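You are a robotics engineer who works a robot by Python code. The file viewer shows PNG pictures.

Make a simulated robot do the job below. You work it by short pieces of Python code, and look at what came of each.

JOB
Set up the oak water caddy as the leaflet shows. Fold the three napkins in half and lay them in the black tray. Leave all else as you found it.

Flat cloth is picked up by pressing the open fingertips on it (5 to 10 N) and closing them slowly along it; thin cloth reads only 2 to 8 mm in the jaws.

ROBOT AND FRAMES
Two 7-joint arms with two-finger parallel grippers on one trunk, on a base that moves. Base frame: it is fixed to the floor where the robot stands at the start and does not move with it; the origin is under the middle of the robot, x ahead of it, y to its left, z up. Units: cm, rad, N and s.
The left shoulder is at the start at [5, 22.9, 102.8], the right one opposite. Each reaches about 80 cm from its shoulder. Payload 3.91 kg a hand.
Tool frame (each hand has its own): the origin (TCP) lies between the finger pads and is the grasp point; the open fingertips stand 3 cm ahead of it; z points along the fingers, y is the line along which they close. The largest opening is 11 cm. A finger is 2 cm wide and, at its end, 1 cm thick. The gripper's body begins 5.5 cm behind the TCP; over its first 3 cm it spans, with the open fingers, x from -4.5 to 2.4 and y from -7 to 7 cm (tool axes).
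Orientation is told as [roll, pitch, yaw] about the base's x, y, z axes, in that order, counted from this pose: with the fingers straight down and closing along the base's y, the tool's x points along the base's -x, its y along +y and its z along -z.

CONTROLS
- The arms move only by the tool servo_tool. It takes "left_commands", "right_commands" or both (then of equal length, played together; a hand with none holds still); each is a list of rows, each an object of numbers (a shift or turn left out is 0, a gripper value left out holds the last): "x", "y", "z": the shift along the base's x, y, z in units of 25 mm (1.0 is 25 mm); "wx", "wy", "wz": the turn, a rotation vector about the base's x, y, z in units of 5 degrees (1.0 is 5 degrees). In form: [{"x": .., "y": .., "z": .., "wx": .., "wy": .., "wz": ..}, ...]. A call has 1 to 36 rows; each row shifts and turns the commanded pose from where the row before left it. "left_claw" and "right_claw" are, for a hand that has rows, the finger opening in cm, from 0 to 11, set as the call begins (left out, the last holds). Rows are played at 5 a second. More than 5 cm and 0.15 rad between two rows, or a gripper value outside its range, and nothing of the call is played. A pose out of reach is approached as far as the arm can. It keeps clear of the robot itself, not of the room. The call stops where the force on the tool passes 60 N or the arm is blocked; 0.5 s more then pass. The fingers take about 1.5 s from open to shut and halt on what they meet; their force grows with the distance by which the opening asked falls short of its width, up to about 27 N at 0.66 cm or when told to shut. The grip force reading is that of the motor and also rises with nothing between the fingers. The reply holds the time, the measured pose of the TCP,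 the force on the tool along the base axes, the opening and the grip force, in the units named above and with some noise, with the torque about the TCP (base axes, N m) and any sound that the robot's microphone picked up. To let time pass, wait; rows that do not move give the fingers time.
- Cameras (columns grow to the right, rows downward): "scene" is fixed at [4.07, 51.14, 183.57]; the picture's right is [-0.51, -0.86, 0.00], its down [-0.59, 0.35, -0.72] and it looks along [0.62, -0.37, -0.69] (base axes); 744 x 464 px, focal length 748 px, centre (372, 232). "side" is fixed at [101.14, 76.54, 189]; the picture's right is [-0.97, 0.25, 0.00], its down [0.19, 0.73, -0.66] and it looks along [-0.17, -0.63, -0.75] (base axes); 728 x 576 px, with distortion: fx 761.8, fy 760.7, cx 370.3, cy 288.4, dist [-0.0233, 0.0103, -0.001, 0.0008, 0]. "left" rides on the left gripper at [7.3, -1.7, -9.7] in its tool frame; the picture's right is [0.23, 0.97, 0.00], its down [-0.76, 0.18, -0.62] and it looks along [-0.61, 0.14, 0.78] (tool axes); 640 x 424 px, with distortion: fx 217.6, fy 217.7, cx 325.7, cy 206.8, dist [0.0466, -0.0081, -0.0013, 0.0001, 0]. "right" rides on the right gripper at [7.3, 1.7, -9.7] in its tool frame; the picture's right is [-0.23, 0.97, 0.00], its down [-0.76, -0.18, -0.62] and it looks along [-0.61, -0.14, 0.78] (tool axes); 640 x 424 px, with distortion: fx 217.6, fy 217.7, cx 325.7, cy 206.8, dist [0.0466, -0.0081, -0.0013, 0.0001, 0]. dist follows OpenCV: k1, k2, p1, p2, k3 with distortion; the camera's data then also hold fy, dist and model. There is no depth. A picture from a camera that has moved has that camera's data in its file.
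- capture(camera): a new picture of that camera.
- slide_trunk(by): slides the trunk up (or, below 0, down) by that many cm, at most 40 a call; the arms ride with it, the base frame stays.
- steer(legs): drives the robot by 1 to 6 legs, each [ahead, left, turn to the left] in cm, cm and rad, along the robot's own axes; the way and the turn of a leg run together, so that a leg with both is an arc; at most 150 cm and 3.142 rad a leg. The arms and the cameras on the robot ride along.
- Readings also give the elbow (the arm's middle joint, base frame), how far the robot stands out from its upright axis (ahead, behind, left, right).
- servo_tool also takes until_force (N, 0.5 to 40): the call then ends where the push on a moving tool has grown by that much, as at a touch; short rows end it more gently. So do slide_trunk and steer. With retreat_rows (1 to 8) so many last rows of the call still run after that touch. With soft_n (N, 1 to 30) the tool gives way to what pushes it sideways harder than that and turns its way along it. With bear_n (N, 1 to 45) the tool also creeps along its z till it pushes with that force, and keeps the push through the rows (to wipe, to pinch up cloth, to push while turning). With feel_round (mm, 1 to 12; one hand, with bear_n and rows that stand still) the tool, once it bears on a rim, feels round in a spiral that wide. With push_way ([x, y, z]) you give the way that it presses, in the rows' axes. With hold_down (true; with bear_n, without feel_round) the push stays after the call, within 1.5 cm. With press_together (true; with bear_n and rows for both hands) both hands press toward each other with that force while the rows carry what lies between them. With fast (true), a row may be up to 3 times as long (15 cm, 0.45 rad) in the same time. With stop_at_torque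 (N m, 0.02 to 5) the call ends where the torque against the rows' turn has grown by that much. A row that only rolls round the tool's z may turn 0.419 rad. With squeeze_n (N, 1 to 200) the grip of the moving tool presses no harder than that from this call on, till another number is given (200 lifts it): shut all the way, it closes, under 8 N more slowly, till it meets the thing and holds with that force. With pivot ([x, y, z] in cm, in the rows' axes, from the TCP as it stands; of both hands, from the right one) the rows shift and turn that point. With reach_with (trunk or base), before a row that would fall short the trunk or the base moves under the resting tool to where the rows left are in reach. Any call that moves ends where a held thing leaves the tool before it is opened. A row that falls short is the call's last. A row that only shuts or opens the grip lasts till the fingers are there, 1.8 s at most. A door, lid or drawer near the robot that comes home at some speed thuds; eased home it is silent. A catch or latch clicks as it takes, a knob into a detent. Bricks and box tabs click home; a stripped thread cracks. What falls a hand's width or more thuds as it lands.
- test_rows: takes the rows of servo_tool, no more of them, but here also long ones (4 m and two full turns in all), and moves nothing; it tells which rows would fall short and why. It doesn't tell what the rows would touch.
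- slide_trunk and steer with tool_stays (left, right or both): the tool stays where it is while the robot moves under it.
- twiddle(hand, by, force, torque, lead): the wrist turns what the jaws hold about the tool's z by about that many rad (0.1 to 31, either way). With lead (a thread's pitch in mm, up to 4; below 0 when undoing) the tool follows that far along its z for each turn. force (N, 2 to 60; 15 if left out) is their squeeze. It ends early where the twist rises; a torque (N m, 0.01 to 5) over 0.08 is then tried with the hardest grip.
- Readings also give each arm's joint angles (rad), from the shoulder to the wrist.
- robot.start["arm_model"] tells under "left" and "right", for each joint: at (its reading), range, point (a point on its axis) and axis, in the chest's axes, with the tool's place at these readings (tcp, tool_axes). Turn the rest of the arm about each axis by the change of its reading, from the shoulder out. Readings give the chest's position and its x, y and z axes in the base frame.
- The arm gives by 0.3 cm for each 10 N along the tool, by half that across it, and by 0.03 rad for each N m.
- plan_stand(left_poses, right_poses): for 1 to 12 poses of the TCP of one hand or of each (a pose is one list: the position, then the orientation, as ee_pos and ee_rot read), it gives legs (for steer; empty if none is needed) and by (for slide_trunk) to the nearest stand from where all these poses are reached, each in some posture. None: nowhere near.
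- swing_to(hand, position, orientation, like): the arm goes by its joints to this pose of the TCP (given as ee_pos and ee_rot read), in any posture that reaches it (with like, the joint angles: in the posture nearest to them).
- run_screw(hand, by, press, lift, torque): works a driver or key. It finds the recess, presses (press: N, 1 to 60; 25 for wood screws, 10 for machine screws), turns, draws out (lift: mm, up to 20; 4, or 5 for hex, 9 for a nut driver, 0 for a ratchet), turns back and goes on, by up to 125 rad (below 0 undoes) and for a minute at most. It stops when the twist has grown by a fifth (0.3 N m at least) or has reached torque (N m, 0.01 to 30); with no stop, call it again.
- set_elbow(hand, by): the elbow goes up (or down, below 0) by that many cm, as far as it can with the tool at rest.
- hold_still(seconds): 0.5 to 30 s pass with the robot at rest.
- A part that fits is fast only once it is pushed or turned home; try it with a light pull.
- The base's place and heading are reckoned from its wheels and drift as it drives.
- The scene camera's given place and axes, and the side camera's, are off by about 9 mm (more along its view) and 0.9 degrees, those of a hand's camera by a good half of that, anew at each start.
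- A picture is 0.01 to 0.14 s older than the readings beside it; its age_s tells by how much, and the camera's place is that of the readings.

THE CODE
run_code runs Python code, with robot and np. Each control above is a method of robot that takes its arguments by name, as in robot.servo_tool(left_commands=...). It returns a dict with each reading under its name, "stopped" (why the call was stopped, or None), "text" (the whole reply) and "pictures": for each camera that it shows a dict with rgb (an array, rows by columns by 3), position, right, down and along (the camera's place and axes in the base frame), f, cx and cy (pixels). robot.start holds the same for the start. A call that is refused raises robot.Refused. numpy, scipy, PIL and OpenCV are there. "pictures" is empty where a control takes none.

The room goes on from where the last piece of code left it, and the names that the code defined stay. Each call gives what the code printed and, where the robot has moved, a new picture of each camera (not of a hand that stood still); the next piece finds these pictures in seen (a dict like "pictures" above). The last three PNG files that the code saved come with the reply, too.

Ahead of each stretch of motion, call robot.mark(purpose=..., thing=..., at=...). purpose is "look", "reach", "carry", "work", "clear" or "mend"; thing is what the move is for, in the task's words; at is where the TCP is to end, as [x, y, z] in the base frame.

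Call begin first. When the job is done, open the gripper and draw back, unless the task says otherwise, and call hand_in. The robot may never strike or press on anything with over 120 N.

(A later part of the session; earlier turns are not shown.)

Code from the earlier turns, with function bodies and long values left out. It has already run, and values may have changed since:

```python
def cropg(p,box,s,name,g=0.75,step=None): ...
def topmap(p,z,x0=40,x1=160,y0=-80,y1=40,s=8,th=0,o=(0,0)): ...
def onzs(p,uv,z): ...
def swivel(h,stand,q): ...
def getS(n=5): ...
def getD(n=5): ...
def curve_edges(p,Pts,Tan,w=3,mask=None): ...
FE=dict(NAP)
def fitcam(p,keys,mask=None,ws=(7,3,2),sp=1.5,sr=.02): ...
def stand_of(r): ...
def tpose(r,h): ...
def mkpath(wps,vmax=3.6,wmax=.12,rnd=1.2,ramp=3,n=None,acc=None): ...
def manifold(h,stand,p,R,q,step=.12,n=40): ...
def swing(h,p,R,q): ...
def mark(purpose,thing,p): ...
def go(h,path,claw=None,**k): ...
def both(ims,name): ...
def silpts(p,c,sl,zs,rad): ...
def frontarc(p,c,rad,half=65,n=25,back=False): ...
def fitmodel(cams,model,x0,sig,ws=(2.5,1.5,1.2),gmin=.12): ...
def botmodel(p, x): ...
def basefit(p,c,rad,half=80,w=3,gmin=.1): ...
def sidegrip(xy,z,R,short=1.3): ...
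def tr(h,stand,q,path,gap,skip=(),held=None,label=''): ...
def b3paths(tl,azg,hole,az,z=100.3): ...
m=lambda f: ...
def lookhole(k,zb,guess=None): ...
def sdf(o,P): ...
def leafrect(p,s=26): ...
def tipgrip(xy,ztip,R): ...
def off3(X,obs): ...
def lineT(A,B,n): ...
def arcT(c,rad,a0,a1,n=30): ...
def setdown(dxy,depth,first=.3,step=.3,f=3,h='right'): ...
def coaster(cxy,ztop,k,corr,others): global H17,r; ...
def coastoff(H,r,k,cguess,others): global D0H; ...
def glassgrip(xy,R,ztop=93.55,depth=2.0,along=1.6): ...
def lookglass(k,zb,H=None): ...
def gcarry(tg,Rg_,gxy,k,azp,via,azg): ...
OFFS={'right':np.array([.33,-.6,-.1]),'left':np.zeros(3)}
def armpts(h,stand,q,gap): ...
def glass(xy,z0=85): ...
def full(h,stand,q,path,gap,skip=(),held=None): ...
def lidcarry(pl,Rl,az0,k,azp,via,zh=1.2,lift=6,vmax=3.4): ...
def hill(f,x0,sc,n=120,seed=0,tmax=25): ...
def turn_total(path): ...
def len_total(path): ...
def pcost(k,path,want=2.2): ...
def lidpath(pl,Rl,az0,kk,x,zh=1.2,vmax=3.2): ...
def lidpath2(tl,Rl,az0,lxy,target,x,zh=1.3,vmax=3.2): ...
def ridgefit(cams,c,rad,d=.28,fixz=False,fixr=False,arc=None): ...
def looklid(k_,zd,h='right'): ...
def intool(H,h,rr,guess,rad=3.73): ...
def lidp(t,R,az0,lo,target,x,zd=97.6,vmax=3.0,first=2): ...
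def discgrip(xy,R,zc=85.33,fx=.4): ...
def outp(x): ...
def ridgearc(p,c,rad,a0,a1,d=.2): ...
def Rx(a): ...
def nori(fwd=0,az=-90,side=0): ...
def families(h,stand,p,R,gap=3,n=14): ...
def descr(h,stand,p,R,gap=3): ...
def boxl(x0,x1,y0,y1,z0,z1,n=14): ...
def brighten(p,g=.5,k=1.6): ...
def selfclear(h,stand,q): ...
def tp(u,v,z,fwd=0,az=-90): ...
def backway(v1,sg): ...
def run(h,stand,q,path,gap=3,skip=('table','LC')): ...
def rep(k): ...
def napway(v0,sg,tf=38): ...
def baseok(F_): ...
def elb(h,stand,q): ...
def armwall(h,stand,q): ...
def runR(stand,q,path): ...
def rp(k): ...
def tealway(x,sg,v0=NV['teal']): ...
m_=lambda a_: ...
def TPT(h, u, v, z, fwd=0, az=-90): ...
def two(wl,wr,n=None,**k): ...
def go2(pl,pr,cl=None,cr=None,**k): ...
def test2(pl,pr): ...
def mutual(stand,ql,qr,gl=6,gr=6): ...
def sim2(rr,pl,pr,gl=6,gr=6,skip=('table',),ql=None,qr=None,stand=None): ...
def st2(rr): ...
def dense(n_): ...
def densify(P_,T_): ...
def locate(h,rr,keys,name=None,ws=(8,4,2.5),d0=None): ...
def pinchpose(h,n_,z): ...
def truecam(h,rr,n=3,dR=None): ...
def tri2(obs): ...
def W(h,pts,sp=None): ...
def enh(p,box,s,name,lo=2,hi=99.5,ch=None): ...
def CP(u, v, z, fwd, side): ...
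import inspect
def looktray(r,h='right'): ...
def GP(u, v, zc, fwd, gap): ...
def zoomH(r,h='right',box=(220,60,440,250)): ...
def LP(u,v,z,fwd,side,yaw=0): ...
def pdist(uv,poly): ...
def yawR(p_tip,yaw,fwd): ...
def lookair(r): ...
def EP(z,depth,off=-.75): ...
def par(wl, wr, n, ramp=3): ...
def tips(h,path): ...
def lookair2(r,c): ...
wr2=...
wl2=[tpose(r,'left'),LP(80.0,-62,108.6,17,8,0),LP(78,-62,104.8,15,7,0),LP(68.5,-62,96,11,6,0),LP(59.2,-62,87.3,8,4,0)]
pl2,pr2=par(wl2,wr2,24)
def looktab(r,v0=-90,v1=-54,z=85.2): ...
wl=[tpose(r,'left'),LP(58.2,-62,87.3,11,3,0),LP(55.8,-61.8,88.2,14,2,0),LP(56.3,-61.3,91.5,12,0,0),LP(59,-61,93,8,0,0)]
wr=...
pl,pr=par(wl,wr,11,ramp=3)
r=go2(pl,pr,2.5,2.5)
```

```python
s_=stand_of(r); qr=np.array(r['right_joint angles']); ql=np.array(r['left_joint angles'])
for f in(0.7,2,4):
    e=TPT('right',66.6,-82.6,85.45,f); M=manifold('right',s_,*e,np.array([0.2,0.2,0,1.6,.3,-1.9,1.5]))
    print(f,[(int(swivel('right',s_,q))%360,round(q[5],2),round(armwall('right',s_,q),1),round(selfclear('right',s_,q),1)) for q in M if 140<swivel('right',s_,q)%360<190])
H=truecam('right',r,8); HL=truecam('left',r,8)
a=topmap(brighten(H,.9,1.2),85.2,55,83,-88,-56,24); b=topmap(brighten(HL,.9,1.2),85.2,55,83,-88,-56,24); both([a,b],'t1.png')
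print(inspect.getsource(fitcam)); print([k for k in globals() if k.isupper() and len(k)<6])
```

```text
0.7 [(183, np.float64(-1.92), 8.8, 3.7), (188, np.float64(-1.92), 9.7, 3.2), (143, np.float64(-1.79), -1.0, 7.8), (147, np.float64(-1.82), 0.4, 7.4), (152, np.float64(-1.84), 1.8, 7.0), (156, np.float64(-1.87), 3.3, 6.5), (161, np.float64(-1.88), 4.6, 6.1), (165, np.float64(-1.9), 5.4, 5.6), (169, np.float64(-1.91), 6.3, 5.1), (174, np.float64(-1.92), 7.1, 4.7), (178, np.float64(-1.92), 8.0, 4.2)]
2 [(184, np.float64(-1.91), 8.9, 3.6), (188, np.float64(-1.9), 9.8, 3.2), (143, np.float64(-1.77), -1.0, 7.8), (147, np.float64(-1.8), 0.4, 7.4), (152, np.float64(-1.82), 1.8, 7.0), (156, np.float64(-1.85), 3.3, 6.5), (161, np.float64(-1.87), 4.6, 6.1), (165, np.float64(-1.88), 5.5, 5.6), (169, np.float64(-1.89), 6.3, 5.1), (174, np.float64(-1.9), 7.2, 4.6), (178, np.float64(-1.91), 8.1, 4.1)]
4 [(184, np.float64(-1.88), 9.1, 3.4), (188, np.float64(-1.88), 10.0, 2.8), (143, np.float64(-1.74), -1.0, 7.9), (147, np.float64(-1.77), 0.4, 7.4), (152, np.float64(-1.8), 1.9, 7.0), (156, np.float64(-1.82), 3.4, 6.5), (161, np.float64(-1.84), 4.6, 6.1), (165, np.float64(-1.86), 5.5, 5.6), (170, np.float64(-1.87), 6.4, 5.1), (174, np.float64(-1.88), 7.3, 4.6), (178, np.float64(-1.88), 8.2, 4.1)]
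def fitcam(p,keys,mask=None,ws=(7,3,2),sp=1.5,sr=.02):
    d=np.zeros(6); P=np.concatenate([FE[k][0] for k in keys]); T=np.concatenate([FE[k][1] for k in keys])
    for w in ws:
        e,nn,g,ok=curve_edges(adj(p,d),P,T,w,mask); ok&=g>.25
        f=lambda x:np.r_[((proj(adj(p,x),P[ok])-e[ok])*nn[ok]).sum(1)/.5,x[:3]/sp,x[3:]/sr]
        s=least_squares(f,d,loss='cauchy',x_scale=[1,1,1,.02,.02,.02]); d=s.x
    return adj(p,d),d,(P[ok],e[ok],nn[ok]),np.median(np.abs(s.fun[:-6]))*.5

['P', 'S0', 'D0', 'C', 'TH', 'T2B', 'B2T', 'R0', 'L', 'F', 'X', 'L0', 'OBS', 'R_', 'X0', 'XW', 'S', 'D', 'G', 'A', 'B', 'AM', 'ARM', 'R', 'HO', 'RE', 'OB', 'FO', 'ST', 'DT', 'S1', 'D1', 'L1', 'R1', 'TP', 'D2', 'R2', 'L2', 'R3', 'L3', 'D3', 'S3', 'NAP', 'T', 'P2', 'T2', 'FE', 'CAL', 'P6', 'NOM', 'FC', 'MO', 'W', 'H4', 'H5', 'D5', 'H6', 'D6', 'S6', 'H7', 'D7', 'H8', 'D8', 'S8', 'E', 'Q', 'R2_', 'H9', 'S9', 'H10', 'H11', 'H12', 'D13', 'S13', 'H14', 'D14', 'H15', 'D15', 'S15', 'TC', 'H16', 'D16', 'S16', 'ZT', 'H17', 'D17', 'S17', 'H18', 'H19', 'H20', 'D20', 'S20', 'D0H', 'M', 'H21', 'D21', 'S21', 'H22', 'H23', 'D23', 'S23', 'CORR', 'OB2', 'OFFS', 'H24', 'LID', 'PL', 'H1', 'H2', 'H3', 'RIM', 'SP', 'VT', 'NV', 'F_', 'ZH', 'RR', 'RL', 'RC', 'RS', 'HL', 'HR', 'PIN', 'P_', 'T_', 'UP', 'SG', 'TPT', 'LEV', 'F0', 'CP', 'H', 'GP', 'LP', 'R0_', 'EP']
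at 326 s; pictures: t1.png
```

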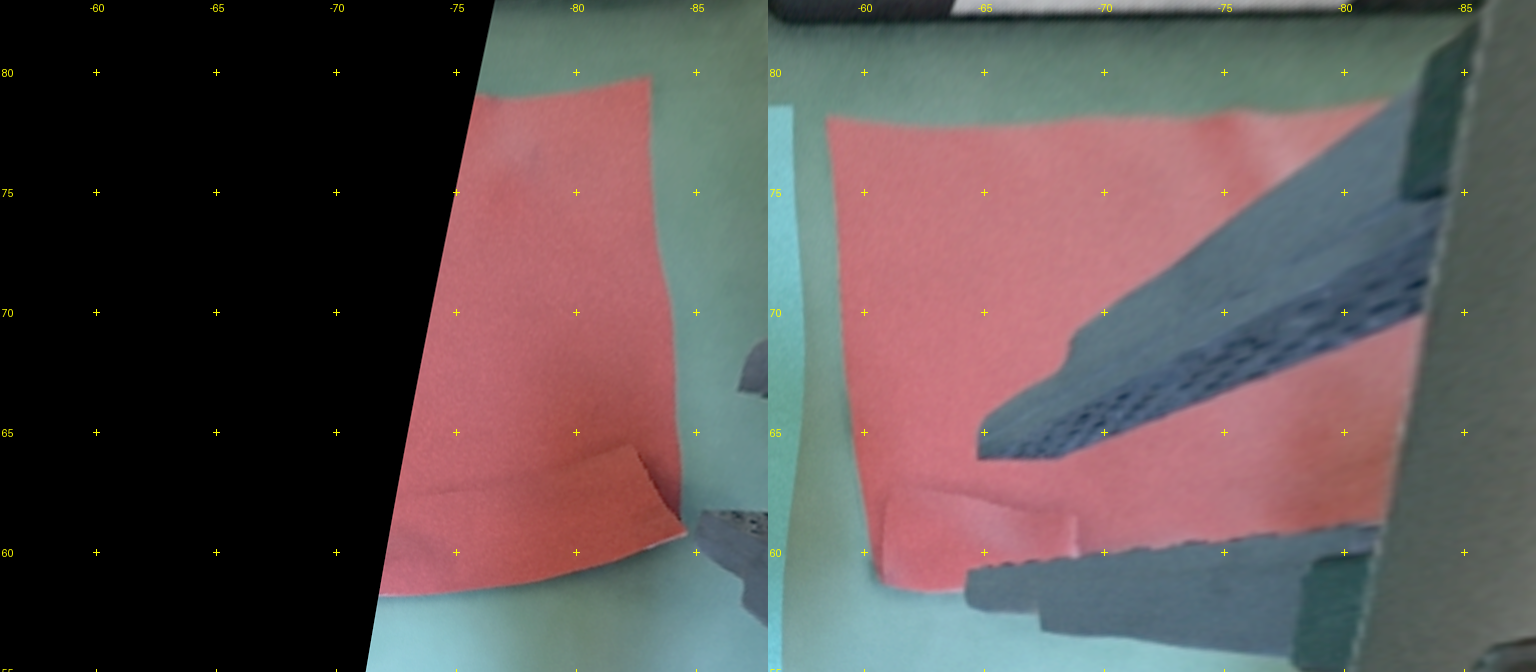

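```python
print(FE.keys())
VL,VR=-60.9,-82.6
def WW(pts,vl,vr): return [TPT('left',u,vl,z,f) for u,z,f in pts],[TPT('right',u,vr,z,f) for u,z,f in pts]
hov=(TPT('left',66.4,VL,89.2,0),TPT('right',66.6,VR,89.2,9)); pin=(TPT('left',66.4,VL,85.3,0),TPT('right',66.6,VR,85.45,.7))
lift=[(67.3,88.5,9),(69.8,95,24),(76,102,35),(90,102,38),(98.5,100.5,41)]
lay=[(98.8,98,41),(93,92.4,29),(88.2,86.9,18)]
def fullsim(q0,ql0,start,verbose=True):
    a,b=two([start[0],hov[0]],[start[1],hov[1]],vmax=2.5); c,d=two([hov[0],pin[0]],[hov[1],pin[1]],vmax=2)
    wl,wr=WW(lift,VL-.15,VR+.15); e,f=two([pin[0]]+wl,[pin[1]]+wr,vmax=2.6); w2l,w2r=WW(lay,VL-.15,VR+.15); g,h_=two([wl[-1]]+w2l,[wr[-1]]+w2r,vmax=1.5)
    q=q0
    for nm,p in[('hov',b),('pin',d),('lift',f),('lay',h_)]:
        k=runR(s_,q,p); print('   ',nm,rp(k)); q=k['Q'][-1]
    if verbose:
        q=ql0
        for nm,p in[('hov',a),('pin',c),('lift',e),('lay',g)]:
            k=run('left',s_,q,p,2,('table',)); print('  L',nm,rep(k)); q=k['Q'][-1]
M=manifold('right',s_,*tpose(r,'right'),qr); st=(tpose(r,'left'),tpose(r,'right'))
for q in M:
    sw=swivel('right',s_,q)%360
    if 147<sw<175:
        P,_,_=armpts('right',s_,q,0); print('sw %.0f'%sw,q.round(2)); fullsim(q,ql,st,sw<150)
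```

```text
dict_keys(['white', 'teal', 'red', 'hL', 'hM', 'hR', 'rL', 'rM', 'rR', 'coast', 'tmp0', 'tmp1', 'tmp2', 'edge', 'whiteD', 'tealD', 'redD', 'trayRim'])
sw 149 [-0.15  0.46 -0.    2.3   0.49 -1.54  1.64]
    hov mg 0.18 sp 0.12 self 7.2 wall 1.1 sw [149, 149, 151, 152]
    pin mg 0.17 sp 0.07 self 7.0 wall 1.2 sw [152, 152, 151]
    lift mg 0.17 sp 0.15 self 5.8 wall 1.0 sw [151, 152, 153, 154, 156, 158, 159, 160, 161, 162]
    lay mg 0.44 sp 0.04 self 5.7 wall 5.2 sw [162, 162, 162, 161, 161, 160, 160, 159]
  L hov mg 0.37 sp 0.10 cl (12.7, 'trayN', 'body', 7) self 5.4 wall 24.2 tab 22.8 sw [-79, -79, -79]
  L pin mg 0.47 sp 0.03 cl (10.5, 'trayN', 'body', 5) self 6.1 wall 24.3 tab 19.2 sw [-79, -80]
  L lift mg 0.41 sp 0.11 cl (5.7, 'B2', 'cam', 19) self 5.9 wall 24.2 tab 19.2 sw [-80, -76, -70, -66, -64, -63, -63]
  L lay mg 0.42 sp 0.02 cl (1.3, 'trayN', 'finger', 15) self 5.7 wall 24.2 tab 19.7 sw [-63, -63, -65, -68, -70, -72]
sw 154 [-0.15  0.38  0.03  2.3   0.46 -1.58  1.57]
    hov mg 0.16 sp 0.12 self 6.6 wall 2.6 sw [153, 154, 155, 156]
    pin mg 0.15 sp 0.07 self 6.6 wall 2.6 sw [156, 156, 155]
    lift mg 0.15 sp 0.15 self 5.6 wall 2.6 sw [155, 156, 157, 158, 160, 162, 163, 164, 165, 165]
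    lay mg 0.42 sp 0.04 self 5.6 wall 5.5 sw [165, 166, 165, 165, 164, 164, 163, 163]
sw 159 [-0.14  0.31  0.07  2.3   0.42 -1.61  1.49]
    hov mg 0.13 sp 0.12 self 6.0 wall 4.2 sw [158, 159, 160, 160]
    pin mg 0.13 sp 0.07 self 6.2 wall 4.2 sw [160, 160, 159]
    lift mg 0.13 sp 0.15 self 5.5 wall 4.2 sw [159, 160, 161, 163, 164, 166, 166, 167, 168, 169]
    lay mg 0.40 sp 0.04 self 5.4 wall 5.8 sw [169, 169, 169, 168, 168, 167, 166, 166]
sw 164 [-0.14  0.23  0.11  2.3   0.39 -1.64  1.42]
    hov mg 0.12 sp 0.12 self 5.3 wall 5.1 sw [163, 164, 164, 164]
    pin mg 0.11 sp 0.07 self 5.8 wall 5.1 sw [164, 164, 164]
    lift mg 0.11 sp 0.15 self 5.3 wall 5.1 sw [164, 164, 165, 167, 169, 170, 170, 171, 172, 172]
    lay mg 0.38 sp 0.04 self 5.2 wall 6.2 sw [172, 172, 172, 172, 171, 171, 170, 170]
sw 168 [-0.13  0.16  0.14  2.3   0.35 -1.67  1.35]
    hov mg 0.10 sp 0.12 self 3.8 wall 6.0 sw [168, 168, 168, 168]
    pin mg 0.10 sp 0.07 self 5.3 wall 6.0 sw [168, 168, 168]
    lift mg 0.10 sp 0.15 self 5.1 wall 6.0 sw [168, 168, 170, 171, 173, 174, 174, 175, 176, 176]
    lay mg 0.36 sp 0.04 self 5.0 wall 6.6 sw [176, 176, 176, 175, 175, 174, 174, 173]
sw 173 [-0.12  0.08  0.18  2.3   0.31 -1.7   1.28]
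    hov mg 0.09 sp 0.12 self 1.6 wall 6.9 sw [173, 173, 173, 173]
    pin mg 0.09 sp 0.07 self 4.8 wall 6.8 sw [173, 172, 172]
    lift mg 0.09 sp 0.15 self 4.6 wall 6.8 sw [172, 172, 174, 176, 177, 178, 179, 179, 179, 181]
    lay mg 0.33 sp 0.04 self 4.8 wall 6.9 sw [181, 181, 181, 179, 179, 178, 178, 177]
at 326 s; pictures: none, as the robot has not moved
```

```python
def elbz(h,stand,q):
    P,rad,nm=armpts(h,stand,q,0); return P[[i for i,n in enumerate(nm) if n=='elbow'][0]][2]
def dz_for(r,sw_t,h='right'):
    s_=stand_of(r); q=np.array(r[h+'_joint angles']); M=[x for x in manifold(h,s_,*tpose(r,h),q,step=.05,n=30) if 120<swivel(h,s_,x)%360<181]
    sw=np.array([swivel(h,s_,x)%360 for x in M]); z=np.array([elbz(h,s_,x) for x in M]); o=np.argsort(sw); return np.interp(sw_t,sw[o],z[o])-elbz(h,s_,q)
dz=dz_for(r,162); print(dz)
mark('reach','red napkin',hov[1][0]); r=robot.set_elbow(hand='right',by=round(float(dz),1)); st2(r)
pl,pr=two([tpose(r,'left'),hov[0]],[tpose(r,'right'),hov[1]],vmax=2.5,wmax=.08); sim2(r,pl,pr,4,4)
```

```text
-2.138803870234355
left stop: None | t 327.1 | T [ 58.29 -60.6   96.19] z [0.143, -0.002, -0.99] gap 2.48 grip 0.1 F [0.17 0.27 0.9 ] M [-0.05  0.03 -0.02] 
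   q [ 1.5  -0.04 -1.94  1.85  1.28 -1.32  0.7 ] sw -79 elbow [ 71.57 -37.19 125.21] stand [ 31.37 -45.36 -17.57 127.97]
right stop: None | t 327.1 | T [ 59.63 -81.44  96.51] z [0.5, -0.018, -0.866] gap 2.48 grip 0.0 F [-0.58 -0.26 -0.5 ] M [ 0.03 -0.11  0.01] 
   q [-0.14  0.29  0.08  2.3   0.41 -1.62  1.48] sw 159 elbow [ 24.29 -76.61  98.32] stand [ 31.37 -45.36 -17.57 127.97]
   right elbow-wall 6.2 self 5.8
8 rows
 L mg 0.37 sp 0.08 cl (12.5, 'trayN', 'finger', 8) self 5.4 wall 24.2 tab 22.8 sw [-79, -79, -79] 
 R mg 0.13 sp 0.10 cl (2.6, 'wall', 'wrist', 7) self 5.8 wall 2.6 tab 14.9 sw [159, 160, 161]
 elbow-wall 4.4 mutual (6.1, 'body', 'cam') 
 ql [ 1.42  0.09 -1.94  1.6   1.4  -1.19  0.3 ] qr [ 0.27  0.27 -0.15  1.82  0.34 -1.88  1.5 ]
at 327 s; pictures: scene, side
```

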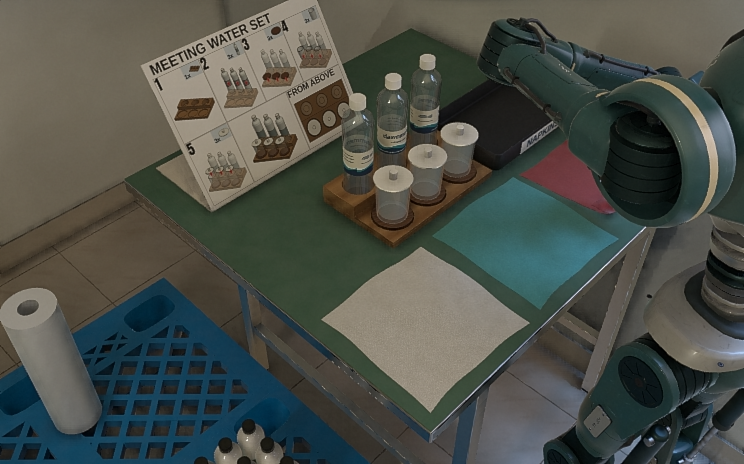

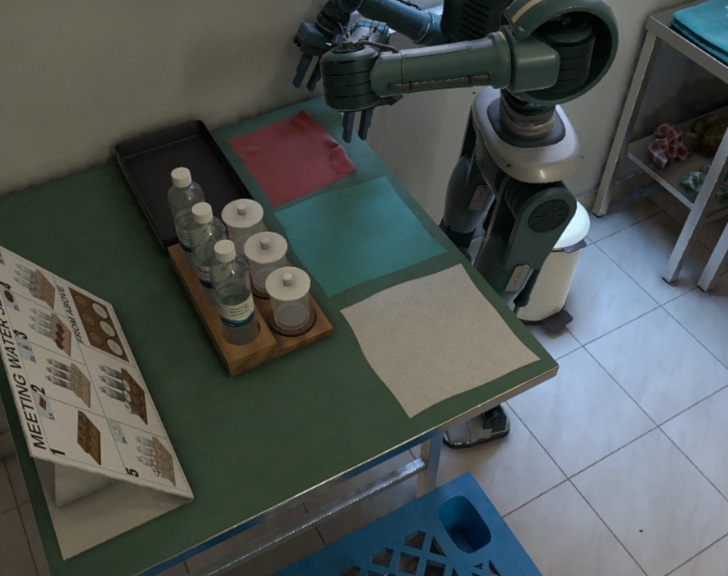

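```python
print(FE['tealD'][0][:,2].mean(),FE['tealD'][0].min(0),FE['tealD'][0].max(0),FE['whiteD'][0].min(0),FE['whiteD'][0].max(0),FE['edge'][0].min(0),FE['edge'][0].max(0))
Dred=getD(16); Sred=getS(12)
mark('reach','red napkin',hov[1][0]); r=go2(pl,pr,4,4); st2(r)
```

```text
85.01999999999998 [ 54.37 -57.8   85.02] [ 80.43 -31.84  85.02] [ 54.4  -29.27  85.02] [80.48 -3.25 85.02] [ 82.75 -53.43  86.45] [ 82.78 -25.84  86.45]
left stop: None | t 329.0 | T [ 66.11 -60.45  92.3 ] z [-0.005, 0.002, -1.0] gap 3.98 grip 0.1 F [0.32 0.02 1.2 ] M [-0.02  0.05  0.  ] 
   q [ 1.43  0.09 -1.95  1.59  1.41 -1.19  0.3 ] sw -79 elbow [ 72.53 -33.42 122.79] stand [ 31.38 -45.37 -17.57 127.94]
   ["left joints allow a turn about the tool's z of: [3.316, -2.793]", "right joints allow a turn about the tool's z of: [1.396, -5.061]"]
right stop: None | t 329.0 | T [ 66.87 -81.8   92.48] z [0.156, 0.002, -0.988] gap 3.98 grip 0.0 F [-0.24 -0.14  0.  ] M [ 0.01 -0.03 -0.01] 
   q [ 0.27  0.26 -0.15  1.82  0.34 -1.88  1.5 ] sw 161 elbow [ 36.39 -79.04  99.49] stand [ 31.38 -45.37 -17.57 127.94]
   ["left joints allow a turn about the tool's z of: [3.316, -2.793]", "right joints allow a turn about the tool's z of: [1.396, -5.061]"]
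   right elbow-wall 4.5 self 6.1
at 329 s; pictures: scene, right, left, side
```

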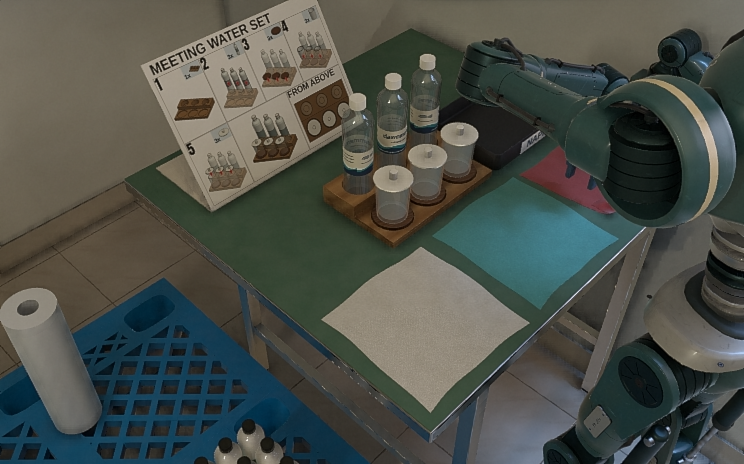

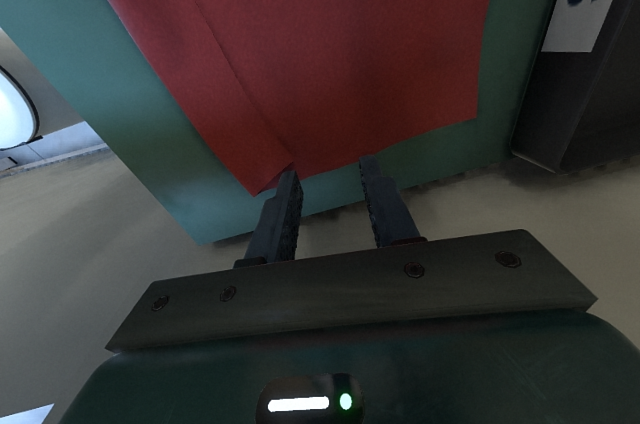

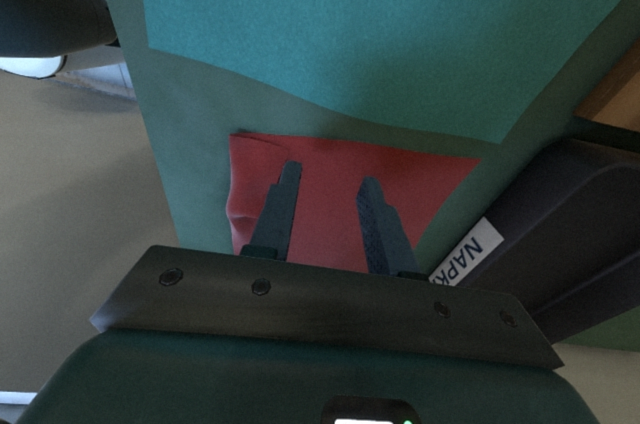

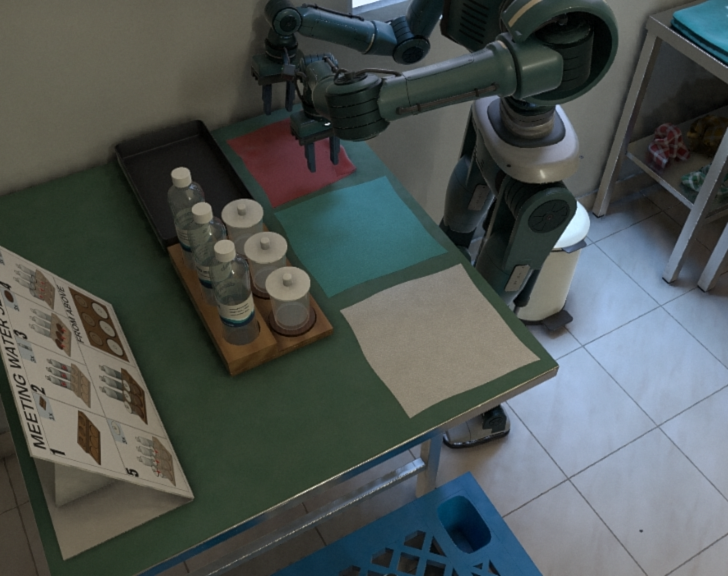

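```python
def trace(p,corn,z=85.1,n=24,w=3):
    Ps=[];Ts=[]
    for a_,b_ in corn:
        a_=np.r_[a_,z]; b_=np.r_[b_,z]; t_=(b_-a_)/np.linalg.norm(b_-a_); P=a_+np.linspace(.03,.97,n)[:,None]*(b_-a_); T_=np.tile(t_,(n,1))
        e,nn,g,ok=curve_edges(p,P,T_,w); Q_=onzs(p,e,z); Ps.append(Q_[ok&(g>.25)]); Ts.append(T_[ok&(g>.25)])
    return Ps,Ts
Ps,Ts=trace(Dred,[((63,-59.9),(78.9,-58.7)),((78.7,-58.7),(78.9,-83.2)),((79,-83.3),(63,-84.3))],85.02)
for P in Ps: print(P[::3,:2].round(2).tolist())
FE['red2']=(np.concatenate(Ps),np.concatenate(Ts))
P=FE['tealD'][0]; 
for sgn in[(1,1),(1,-1),(-1,-1),(-1,1)]: print('teal',P[np.argmax(P[:,0]*sgn[0]+P[:,1]*sgn[1])].round(2))
HL,cL,oL,dRl=locate('left',r,['tealD','red2'],'t2.png'); HR,cR,oR,dRr=locate('right',r,['red2'],'t3.png')
a=topmap(brighten(cR,.9,1.2),85.05,55,83,-88,-70,30); b=topmap(brighten(cL,.9,1.2),85.05,52,83,-70,-50,27); both([a,b],'t1.png')
```

```text
[[63.44, -59.98], [65.35, -60.07], [67.38, -59.51], [69.34, -59.28], [71.28, -59.22], [73.21, -59.16], [75.15, -59.07], [77.11, -58.89]]
[[78.87, -59.38], [78.38, -62.57], [78.35, -65.59], [78.57, -68.52], [78.71, -71.49], [78.48, -74.59], [78.75, -77.5], [79.03, -80.39]]
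[[78.48, -83.53], [76.54, -83.49], [74.58, -83.61], [72.61, -83.77], [70.62, -84.03], [68.59, -84.47], [66.68, -84.35], [64.74, -84.36]]
teal [ 79.88 -33.33  85.02]
teal [ 79.43 -56.36  85.02]
teal [ 55.16 -56.63  85.02]
teal [ 54.86 -32.67  85.02]
left n 96 res 0.39 true-told tips [ 0.37 -0.48 -0.03] rot deg [-0.3  -0.21 -0.68]
right n 24 res 0.27 true-told tips [-0.86 -0.72 -0.32] rot deg [ 0.11  0.01 -1.24]
at 329 s; pictures: t2.png, t3.png, t1.png
```

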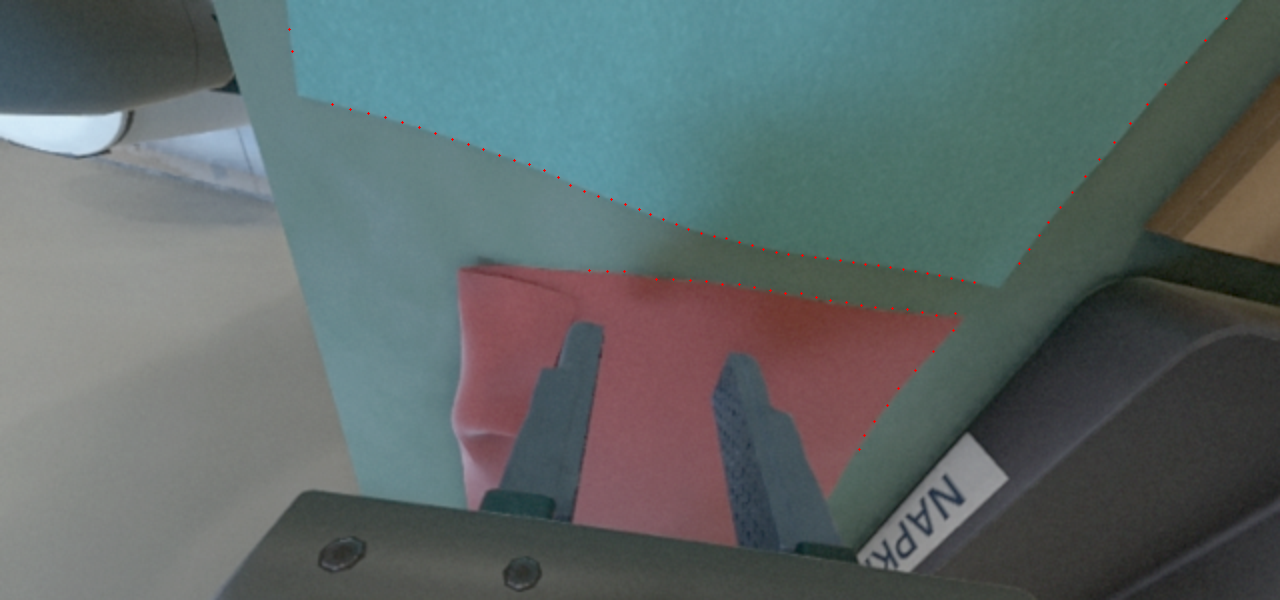

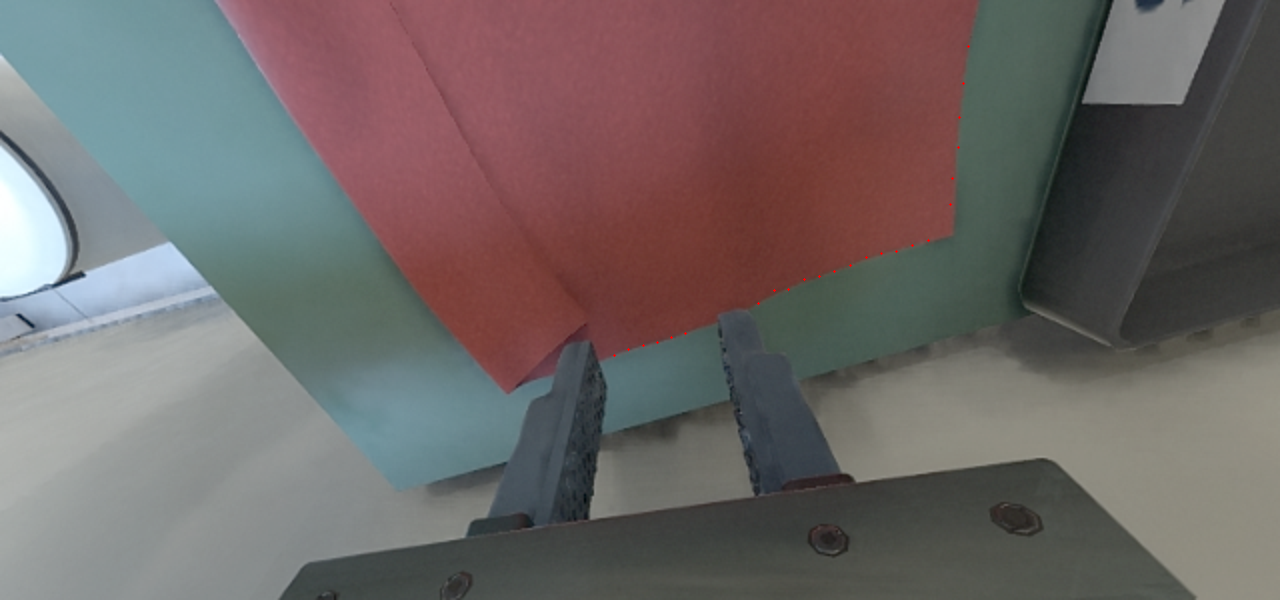

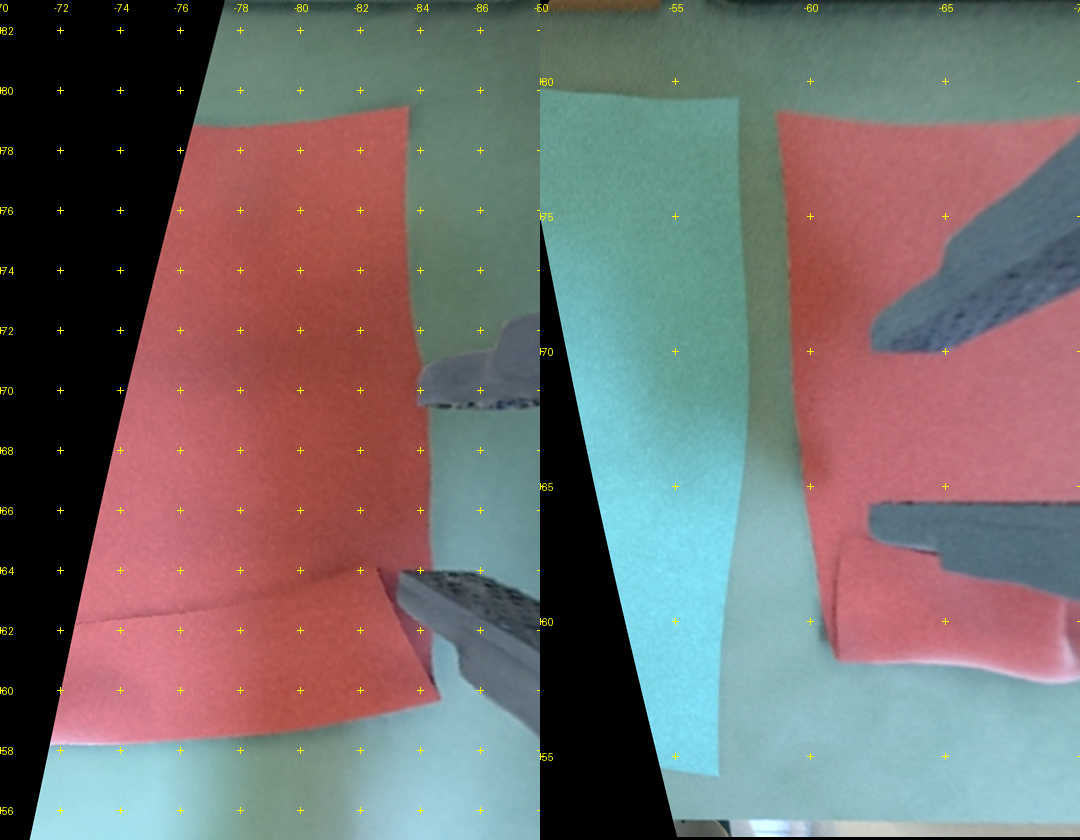

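```python
OFFS['left']=np.array([.35,-.47,-.02]); OFFS['right']=np.array([-.8,-.75,-.38])
VL,VR=-61.1,-82.8
pin=(TPT('left',66.35,VL,85.35,0),TPT('right',66.9,VR,85.4,.7))
pl,pr=two([tpose(r,'left'),pin[0]],[tpose(r,'right'),pin[1]],vmax=1.6,wmax=.06); sim2(r,pl,pr,4,4)
mark('reach','red napkin',pin[1][0]); r=go2(pl,pr); 
r=robot.servo_tool(left_commands=[{}]*4,right_commands=[{}]*4,bear_n=7); st2(r)
print(tips('left',[tpose(r,'left')]),tips('right',[tpose(r,'right')]))
HL=truecam('left',r,4,dRl); H=truecam('right',r,4,dRr)
both([cropg(brighten(HL,.9,1.2),(200,80,460,260),3,'t1.png',1.0),cropg(brighten(H,.9,1.2),(200,80,460,260),3,'t1.png',1.0)],'t1.png')
```

```text
6 rows
 L mg 0.46 sp 0.02 cl (10.5, 'trayN', 'body', 6) self 6.0 wall 24.1 tab 19.2 sw [-79, -79, -79] 
 R mg 0.13 sp 0.06 cl (2.4, 'wall', 'wrist', 4) self 6.1 wall 2.4 tab 13.2 sw [161, 161, 161]
 elbow-wall 4.5 mutual (6.5, 'body', 'cam') 
 ql [ 1.35  0.06 -1.99  1.52  1.36 -1.13  0.29] qr [ 0.34  0.24 -0.21  1.61  0.31 -1.88  1.49]
left stop: None | t 331.7 | T [ 65.95 -60.63  88.01] z [-0.003, -0.001, -1.0] gap 3.98 grip 0.0 F [0.88 1.01 6.1 ] M [-0.04  0.09 -0.01] 
   q [ 1.34  0.06 -1.99  1.5   1.35 -1.13  0.28] sw -80 elbow [ 71.64 -34.13 119.99] stand [ 31.3  -45.31 -17.57 127.96]
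   ['left_mean force: [0.32, 0.43, 2.43]', 'right_mean force: [-1.23, -0.4, 5.09]', "left joints allow a turn about the tool's z of: [3.316, -2.793]", "right joints allow a turn about the tool's z of: [1.745, -5.061]"]
right stop: None | t 331.7 | T [ 67.73 -82.07  88.53] z [0.009, -0.005, -1.0] gap 4.01 grip 0.1 F [-1.87 -0.03  8.3 ] M [ 0.    0.04 -0.02] 
   q [ 0.34  0.24 -0.21  1.59  0.3  -1.87  1.48] sw 161 elbow [ 38.59 -78.85 100.2 ] stand [ 31.3  -45.31 -17.57 127.96]
   ['left_mean force: [0.32, 0.43, 2.43]', 'right_mean force: [-1.23, -0.4, 5.09]', "left joints allow a turn about the tool's z of: [3.316, -2.793]", "right joints allow a turn about the tool's z of: [1.745, -5.061]"]
   right elbow-wall 4.6 self 6.1
[[ 66.29 -61.11  84.99]] [[ 66.96 -82.84  85.15]]
at 332 s; pictures: scene, right, left, side, t1.png
```

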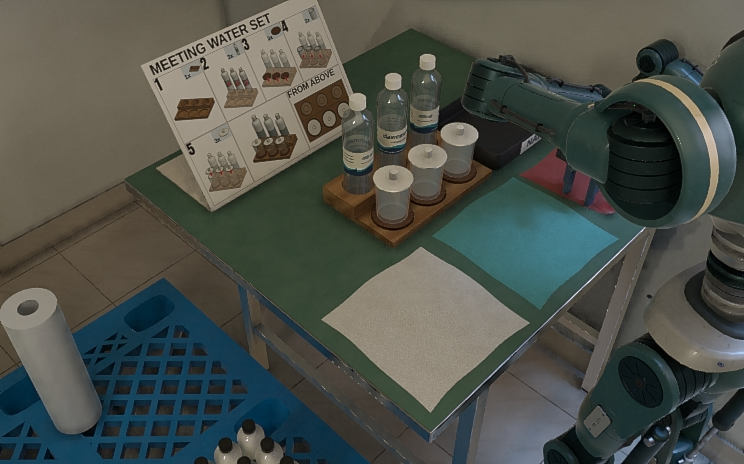

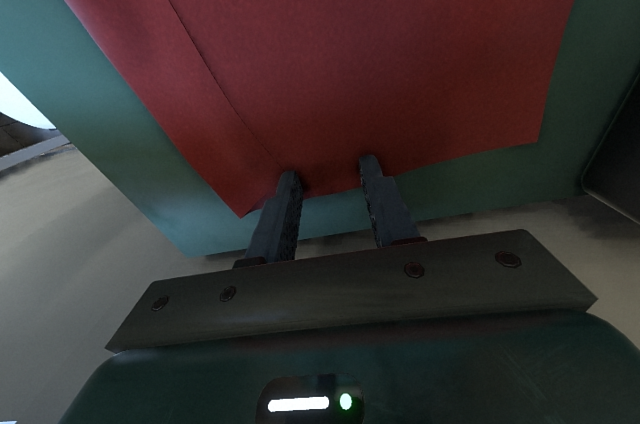

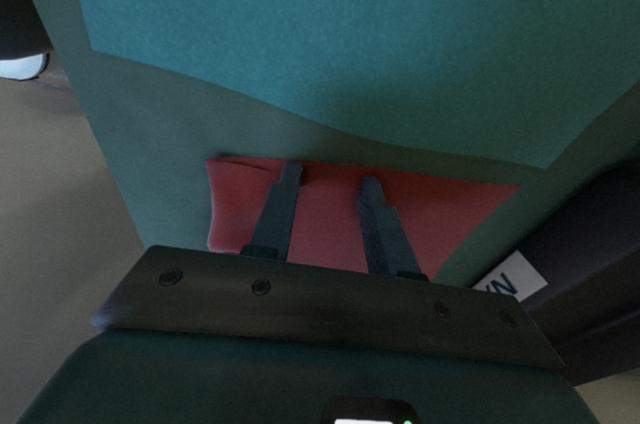

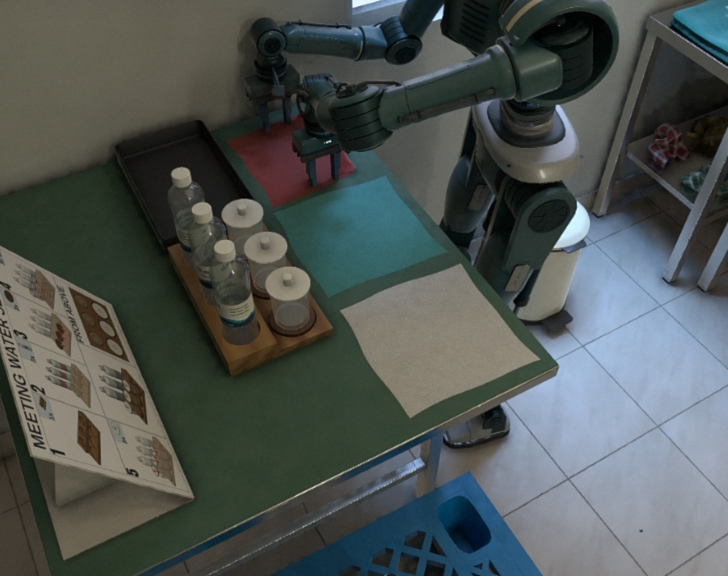

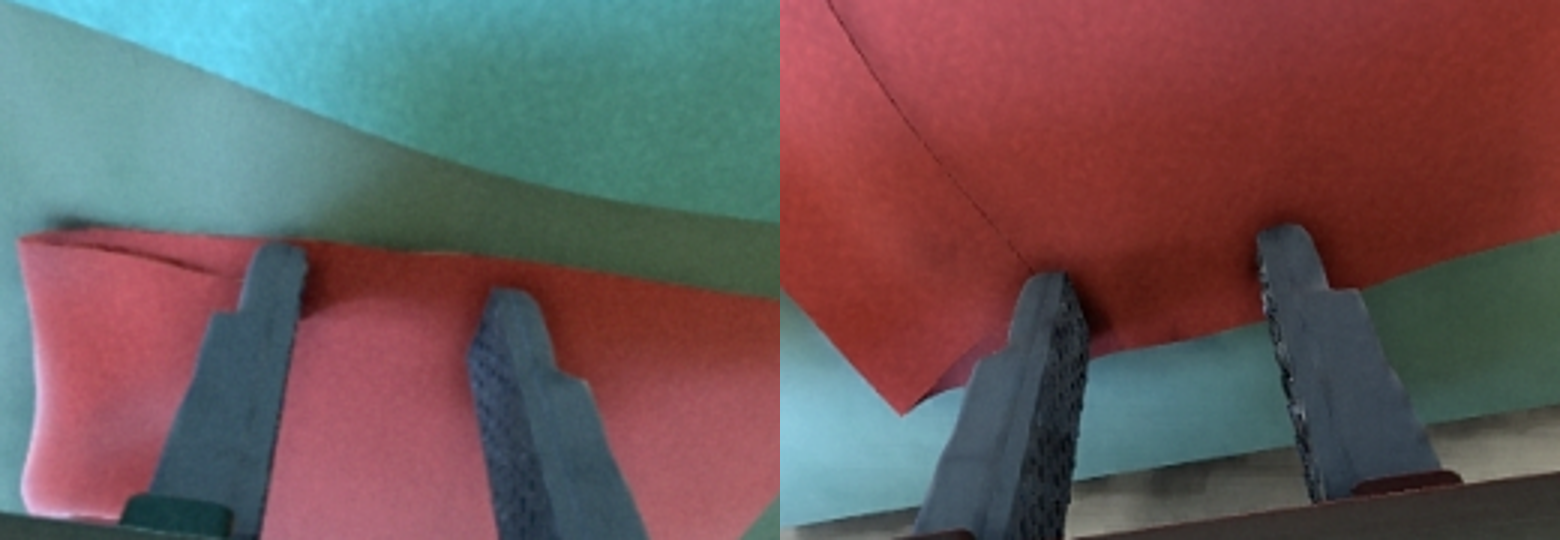

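```python
mark('work','red napkin',tpose(r,'right')[0])
r=robot.servo_tool(left_commands=[{}]*11,right_commands=[{}]*11,left_claw=0,right_claw=0,bear_n=7,squeeze_n=15); st2(r)
def handpair(r,box=(180,40,480,260),k=3):
    HL=truecam('left',r,4,dRl); H=truecam('right',r,4,dRr)
    both([cropg(brighten(HL,.9,1.2),box,k,'t2.png',1.0),cropg(brighten(H,.9,1.2),box,k,'t2.png',1.0)],'t2.png'); return HL,H
HL,H=handpair(r); D,S=looktab(r)
```

```text
left stop: None | t 335.9 | T [ 65.85 -60.66  88.01] z [-0.005, -0.007, -1.0] gap 0.2 grip 13.6 F [-2.23 -0.25  6.9 ] M [-0.01  0.14 -0.01] 
   q [ 1.33  0.06 -1.98  1.51  1.35 -1.13  0.27] sw -80 elbow [ 71.66 -34.03 119.9 ] stand [ 31.27 -45.31 -17.57 127.94]
   ['left_mean force: [-1.99, -0.72, 6.79]', 'right_mean force: [-2.75, 0.81, 6.85]', "left joints allow a turn about the tool's z of: [3.316, -2.793]", "right joints allow a turn about the tool's z of: [1.571, -5.061]"]
right stop: None | t 335.9 | T [ 67.71 -81.95  88.53] z [0.007, -0.005, -1.0] gap 0.82 grip 13.1 F [-2.37  1.23  6.1 ] M [ 0.05  0.1  -0.03] 
   q [ 0.34  0.23 -0.21  1.59  0.3  -1.87  1.48] sw 161 elbow [ 38.71 -78.8  100.09] stand [ 31.27 -45.31 -17.57 127.94]
   ['left_mean force: [-1.99, -0.72, 6.79]', 'right_mean force: [-2.75, 0.81, 6.85]', "left joints allow a turn about the tool's z of: [3.316, -2.793]", "right joints allow a turn about the tool's z of: [1.571, -5.061]"]
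   right elbow-wall 4.6 self 6.0
at 336 s; pictures: scene, right, left, side, t2.png, t1.png
```

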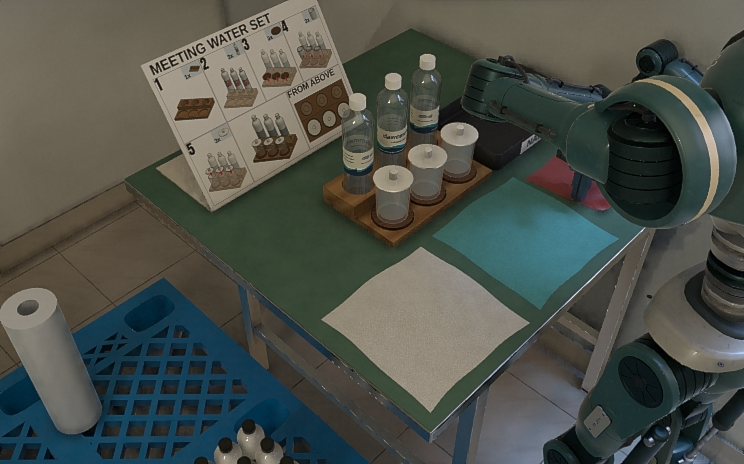

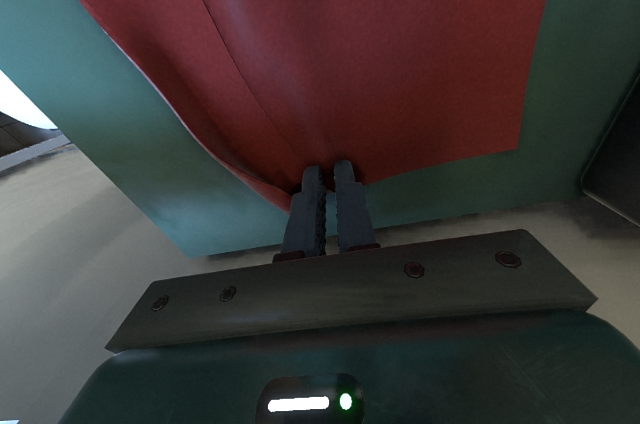

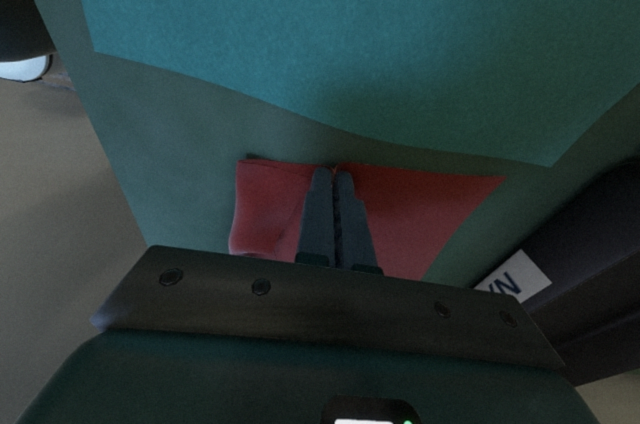

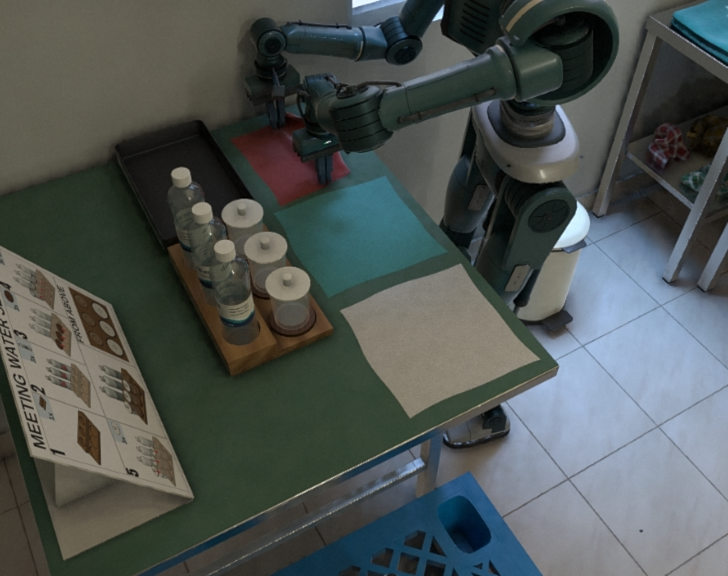

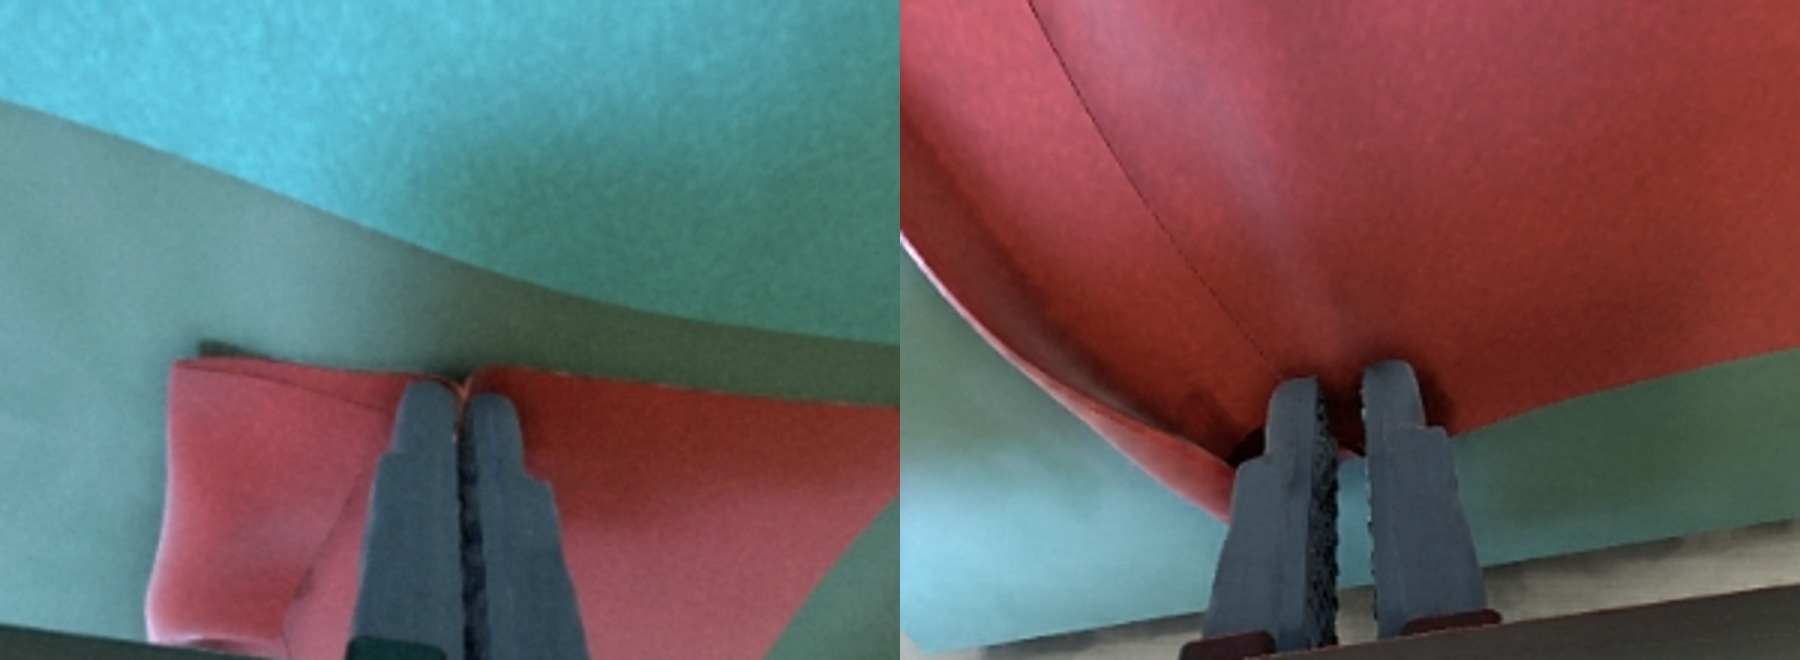

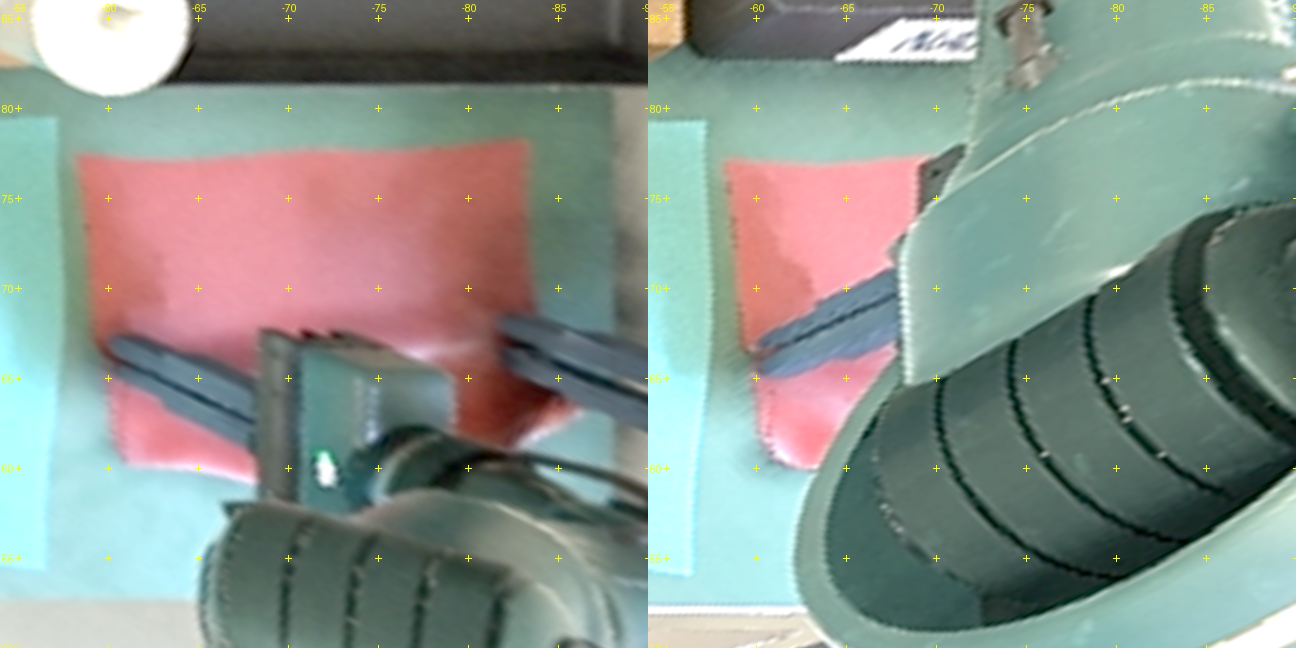

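```python
pA=mkpath([tpose(r,'right'),TPT('right',66.4,-82.7,87.4,7)],vmax=1.0,wmax=.05)
mark('mend','red napkin',pA[-1][0]); r=go('right',pA); st2(r)
H=truecam('right',r,6,dRr); cropg(brighten(H,.9,1.2),(120,0,560,260),3,'t2.png',1.0); D,S=looktab(r)
```

```text
left stop: None | t 337.7 | T [ 65.86 -60.66  88.01] z [-0.007, -0.005, -1.0] gap 0.2 grip 14.6 F [-2.79  0.41  7.8 ] M [-0.    0.16 -0.02] 
   q [ 1.33  0.06 -1.98  1.51  1.35 -1.13  0.27] sw -80 elbow [ 71.66 -34.03 119.9 ] stand [ 31.32 -45.36 -17.57 127.95]
   ["right joints allow a turn about the tool's z of: [1.396, -5.061]"]
right stop: None | t 337.7 | T [ 66.85 -82.03  90.45] z [0.12, 0.001, -0.993] gap 0.17 grip 16.4 F [-0.14  0.24 -0.1 ] M [ 0.01 -0.02 -0.01] 
   q [ 0.27  0.25 -0.16  1.75  0.32 -1.85  1.49] sw 161 elbow [ 36.43 -78.82  99.49] stand [ 31.32 -45.36 -17.57 127.95]
   ["right joints allow a turn about the tool's z of: [1.396, -5.061]"]
   right elbow-wall 4.6 self 6.1
at 338 s; pictures: scene, right, side, t2.png, t1.png
```

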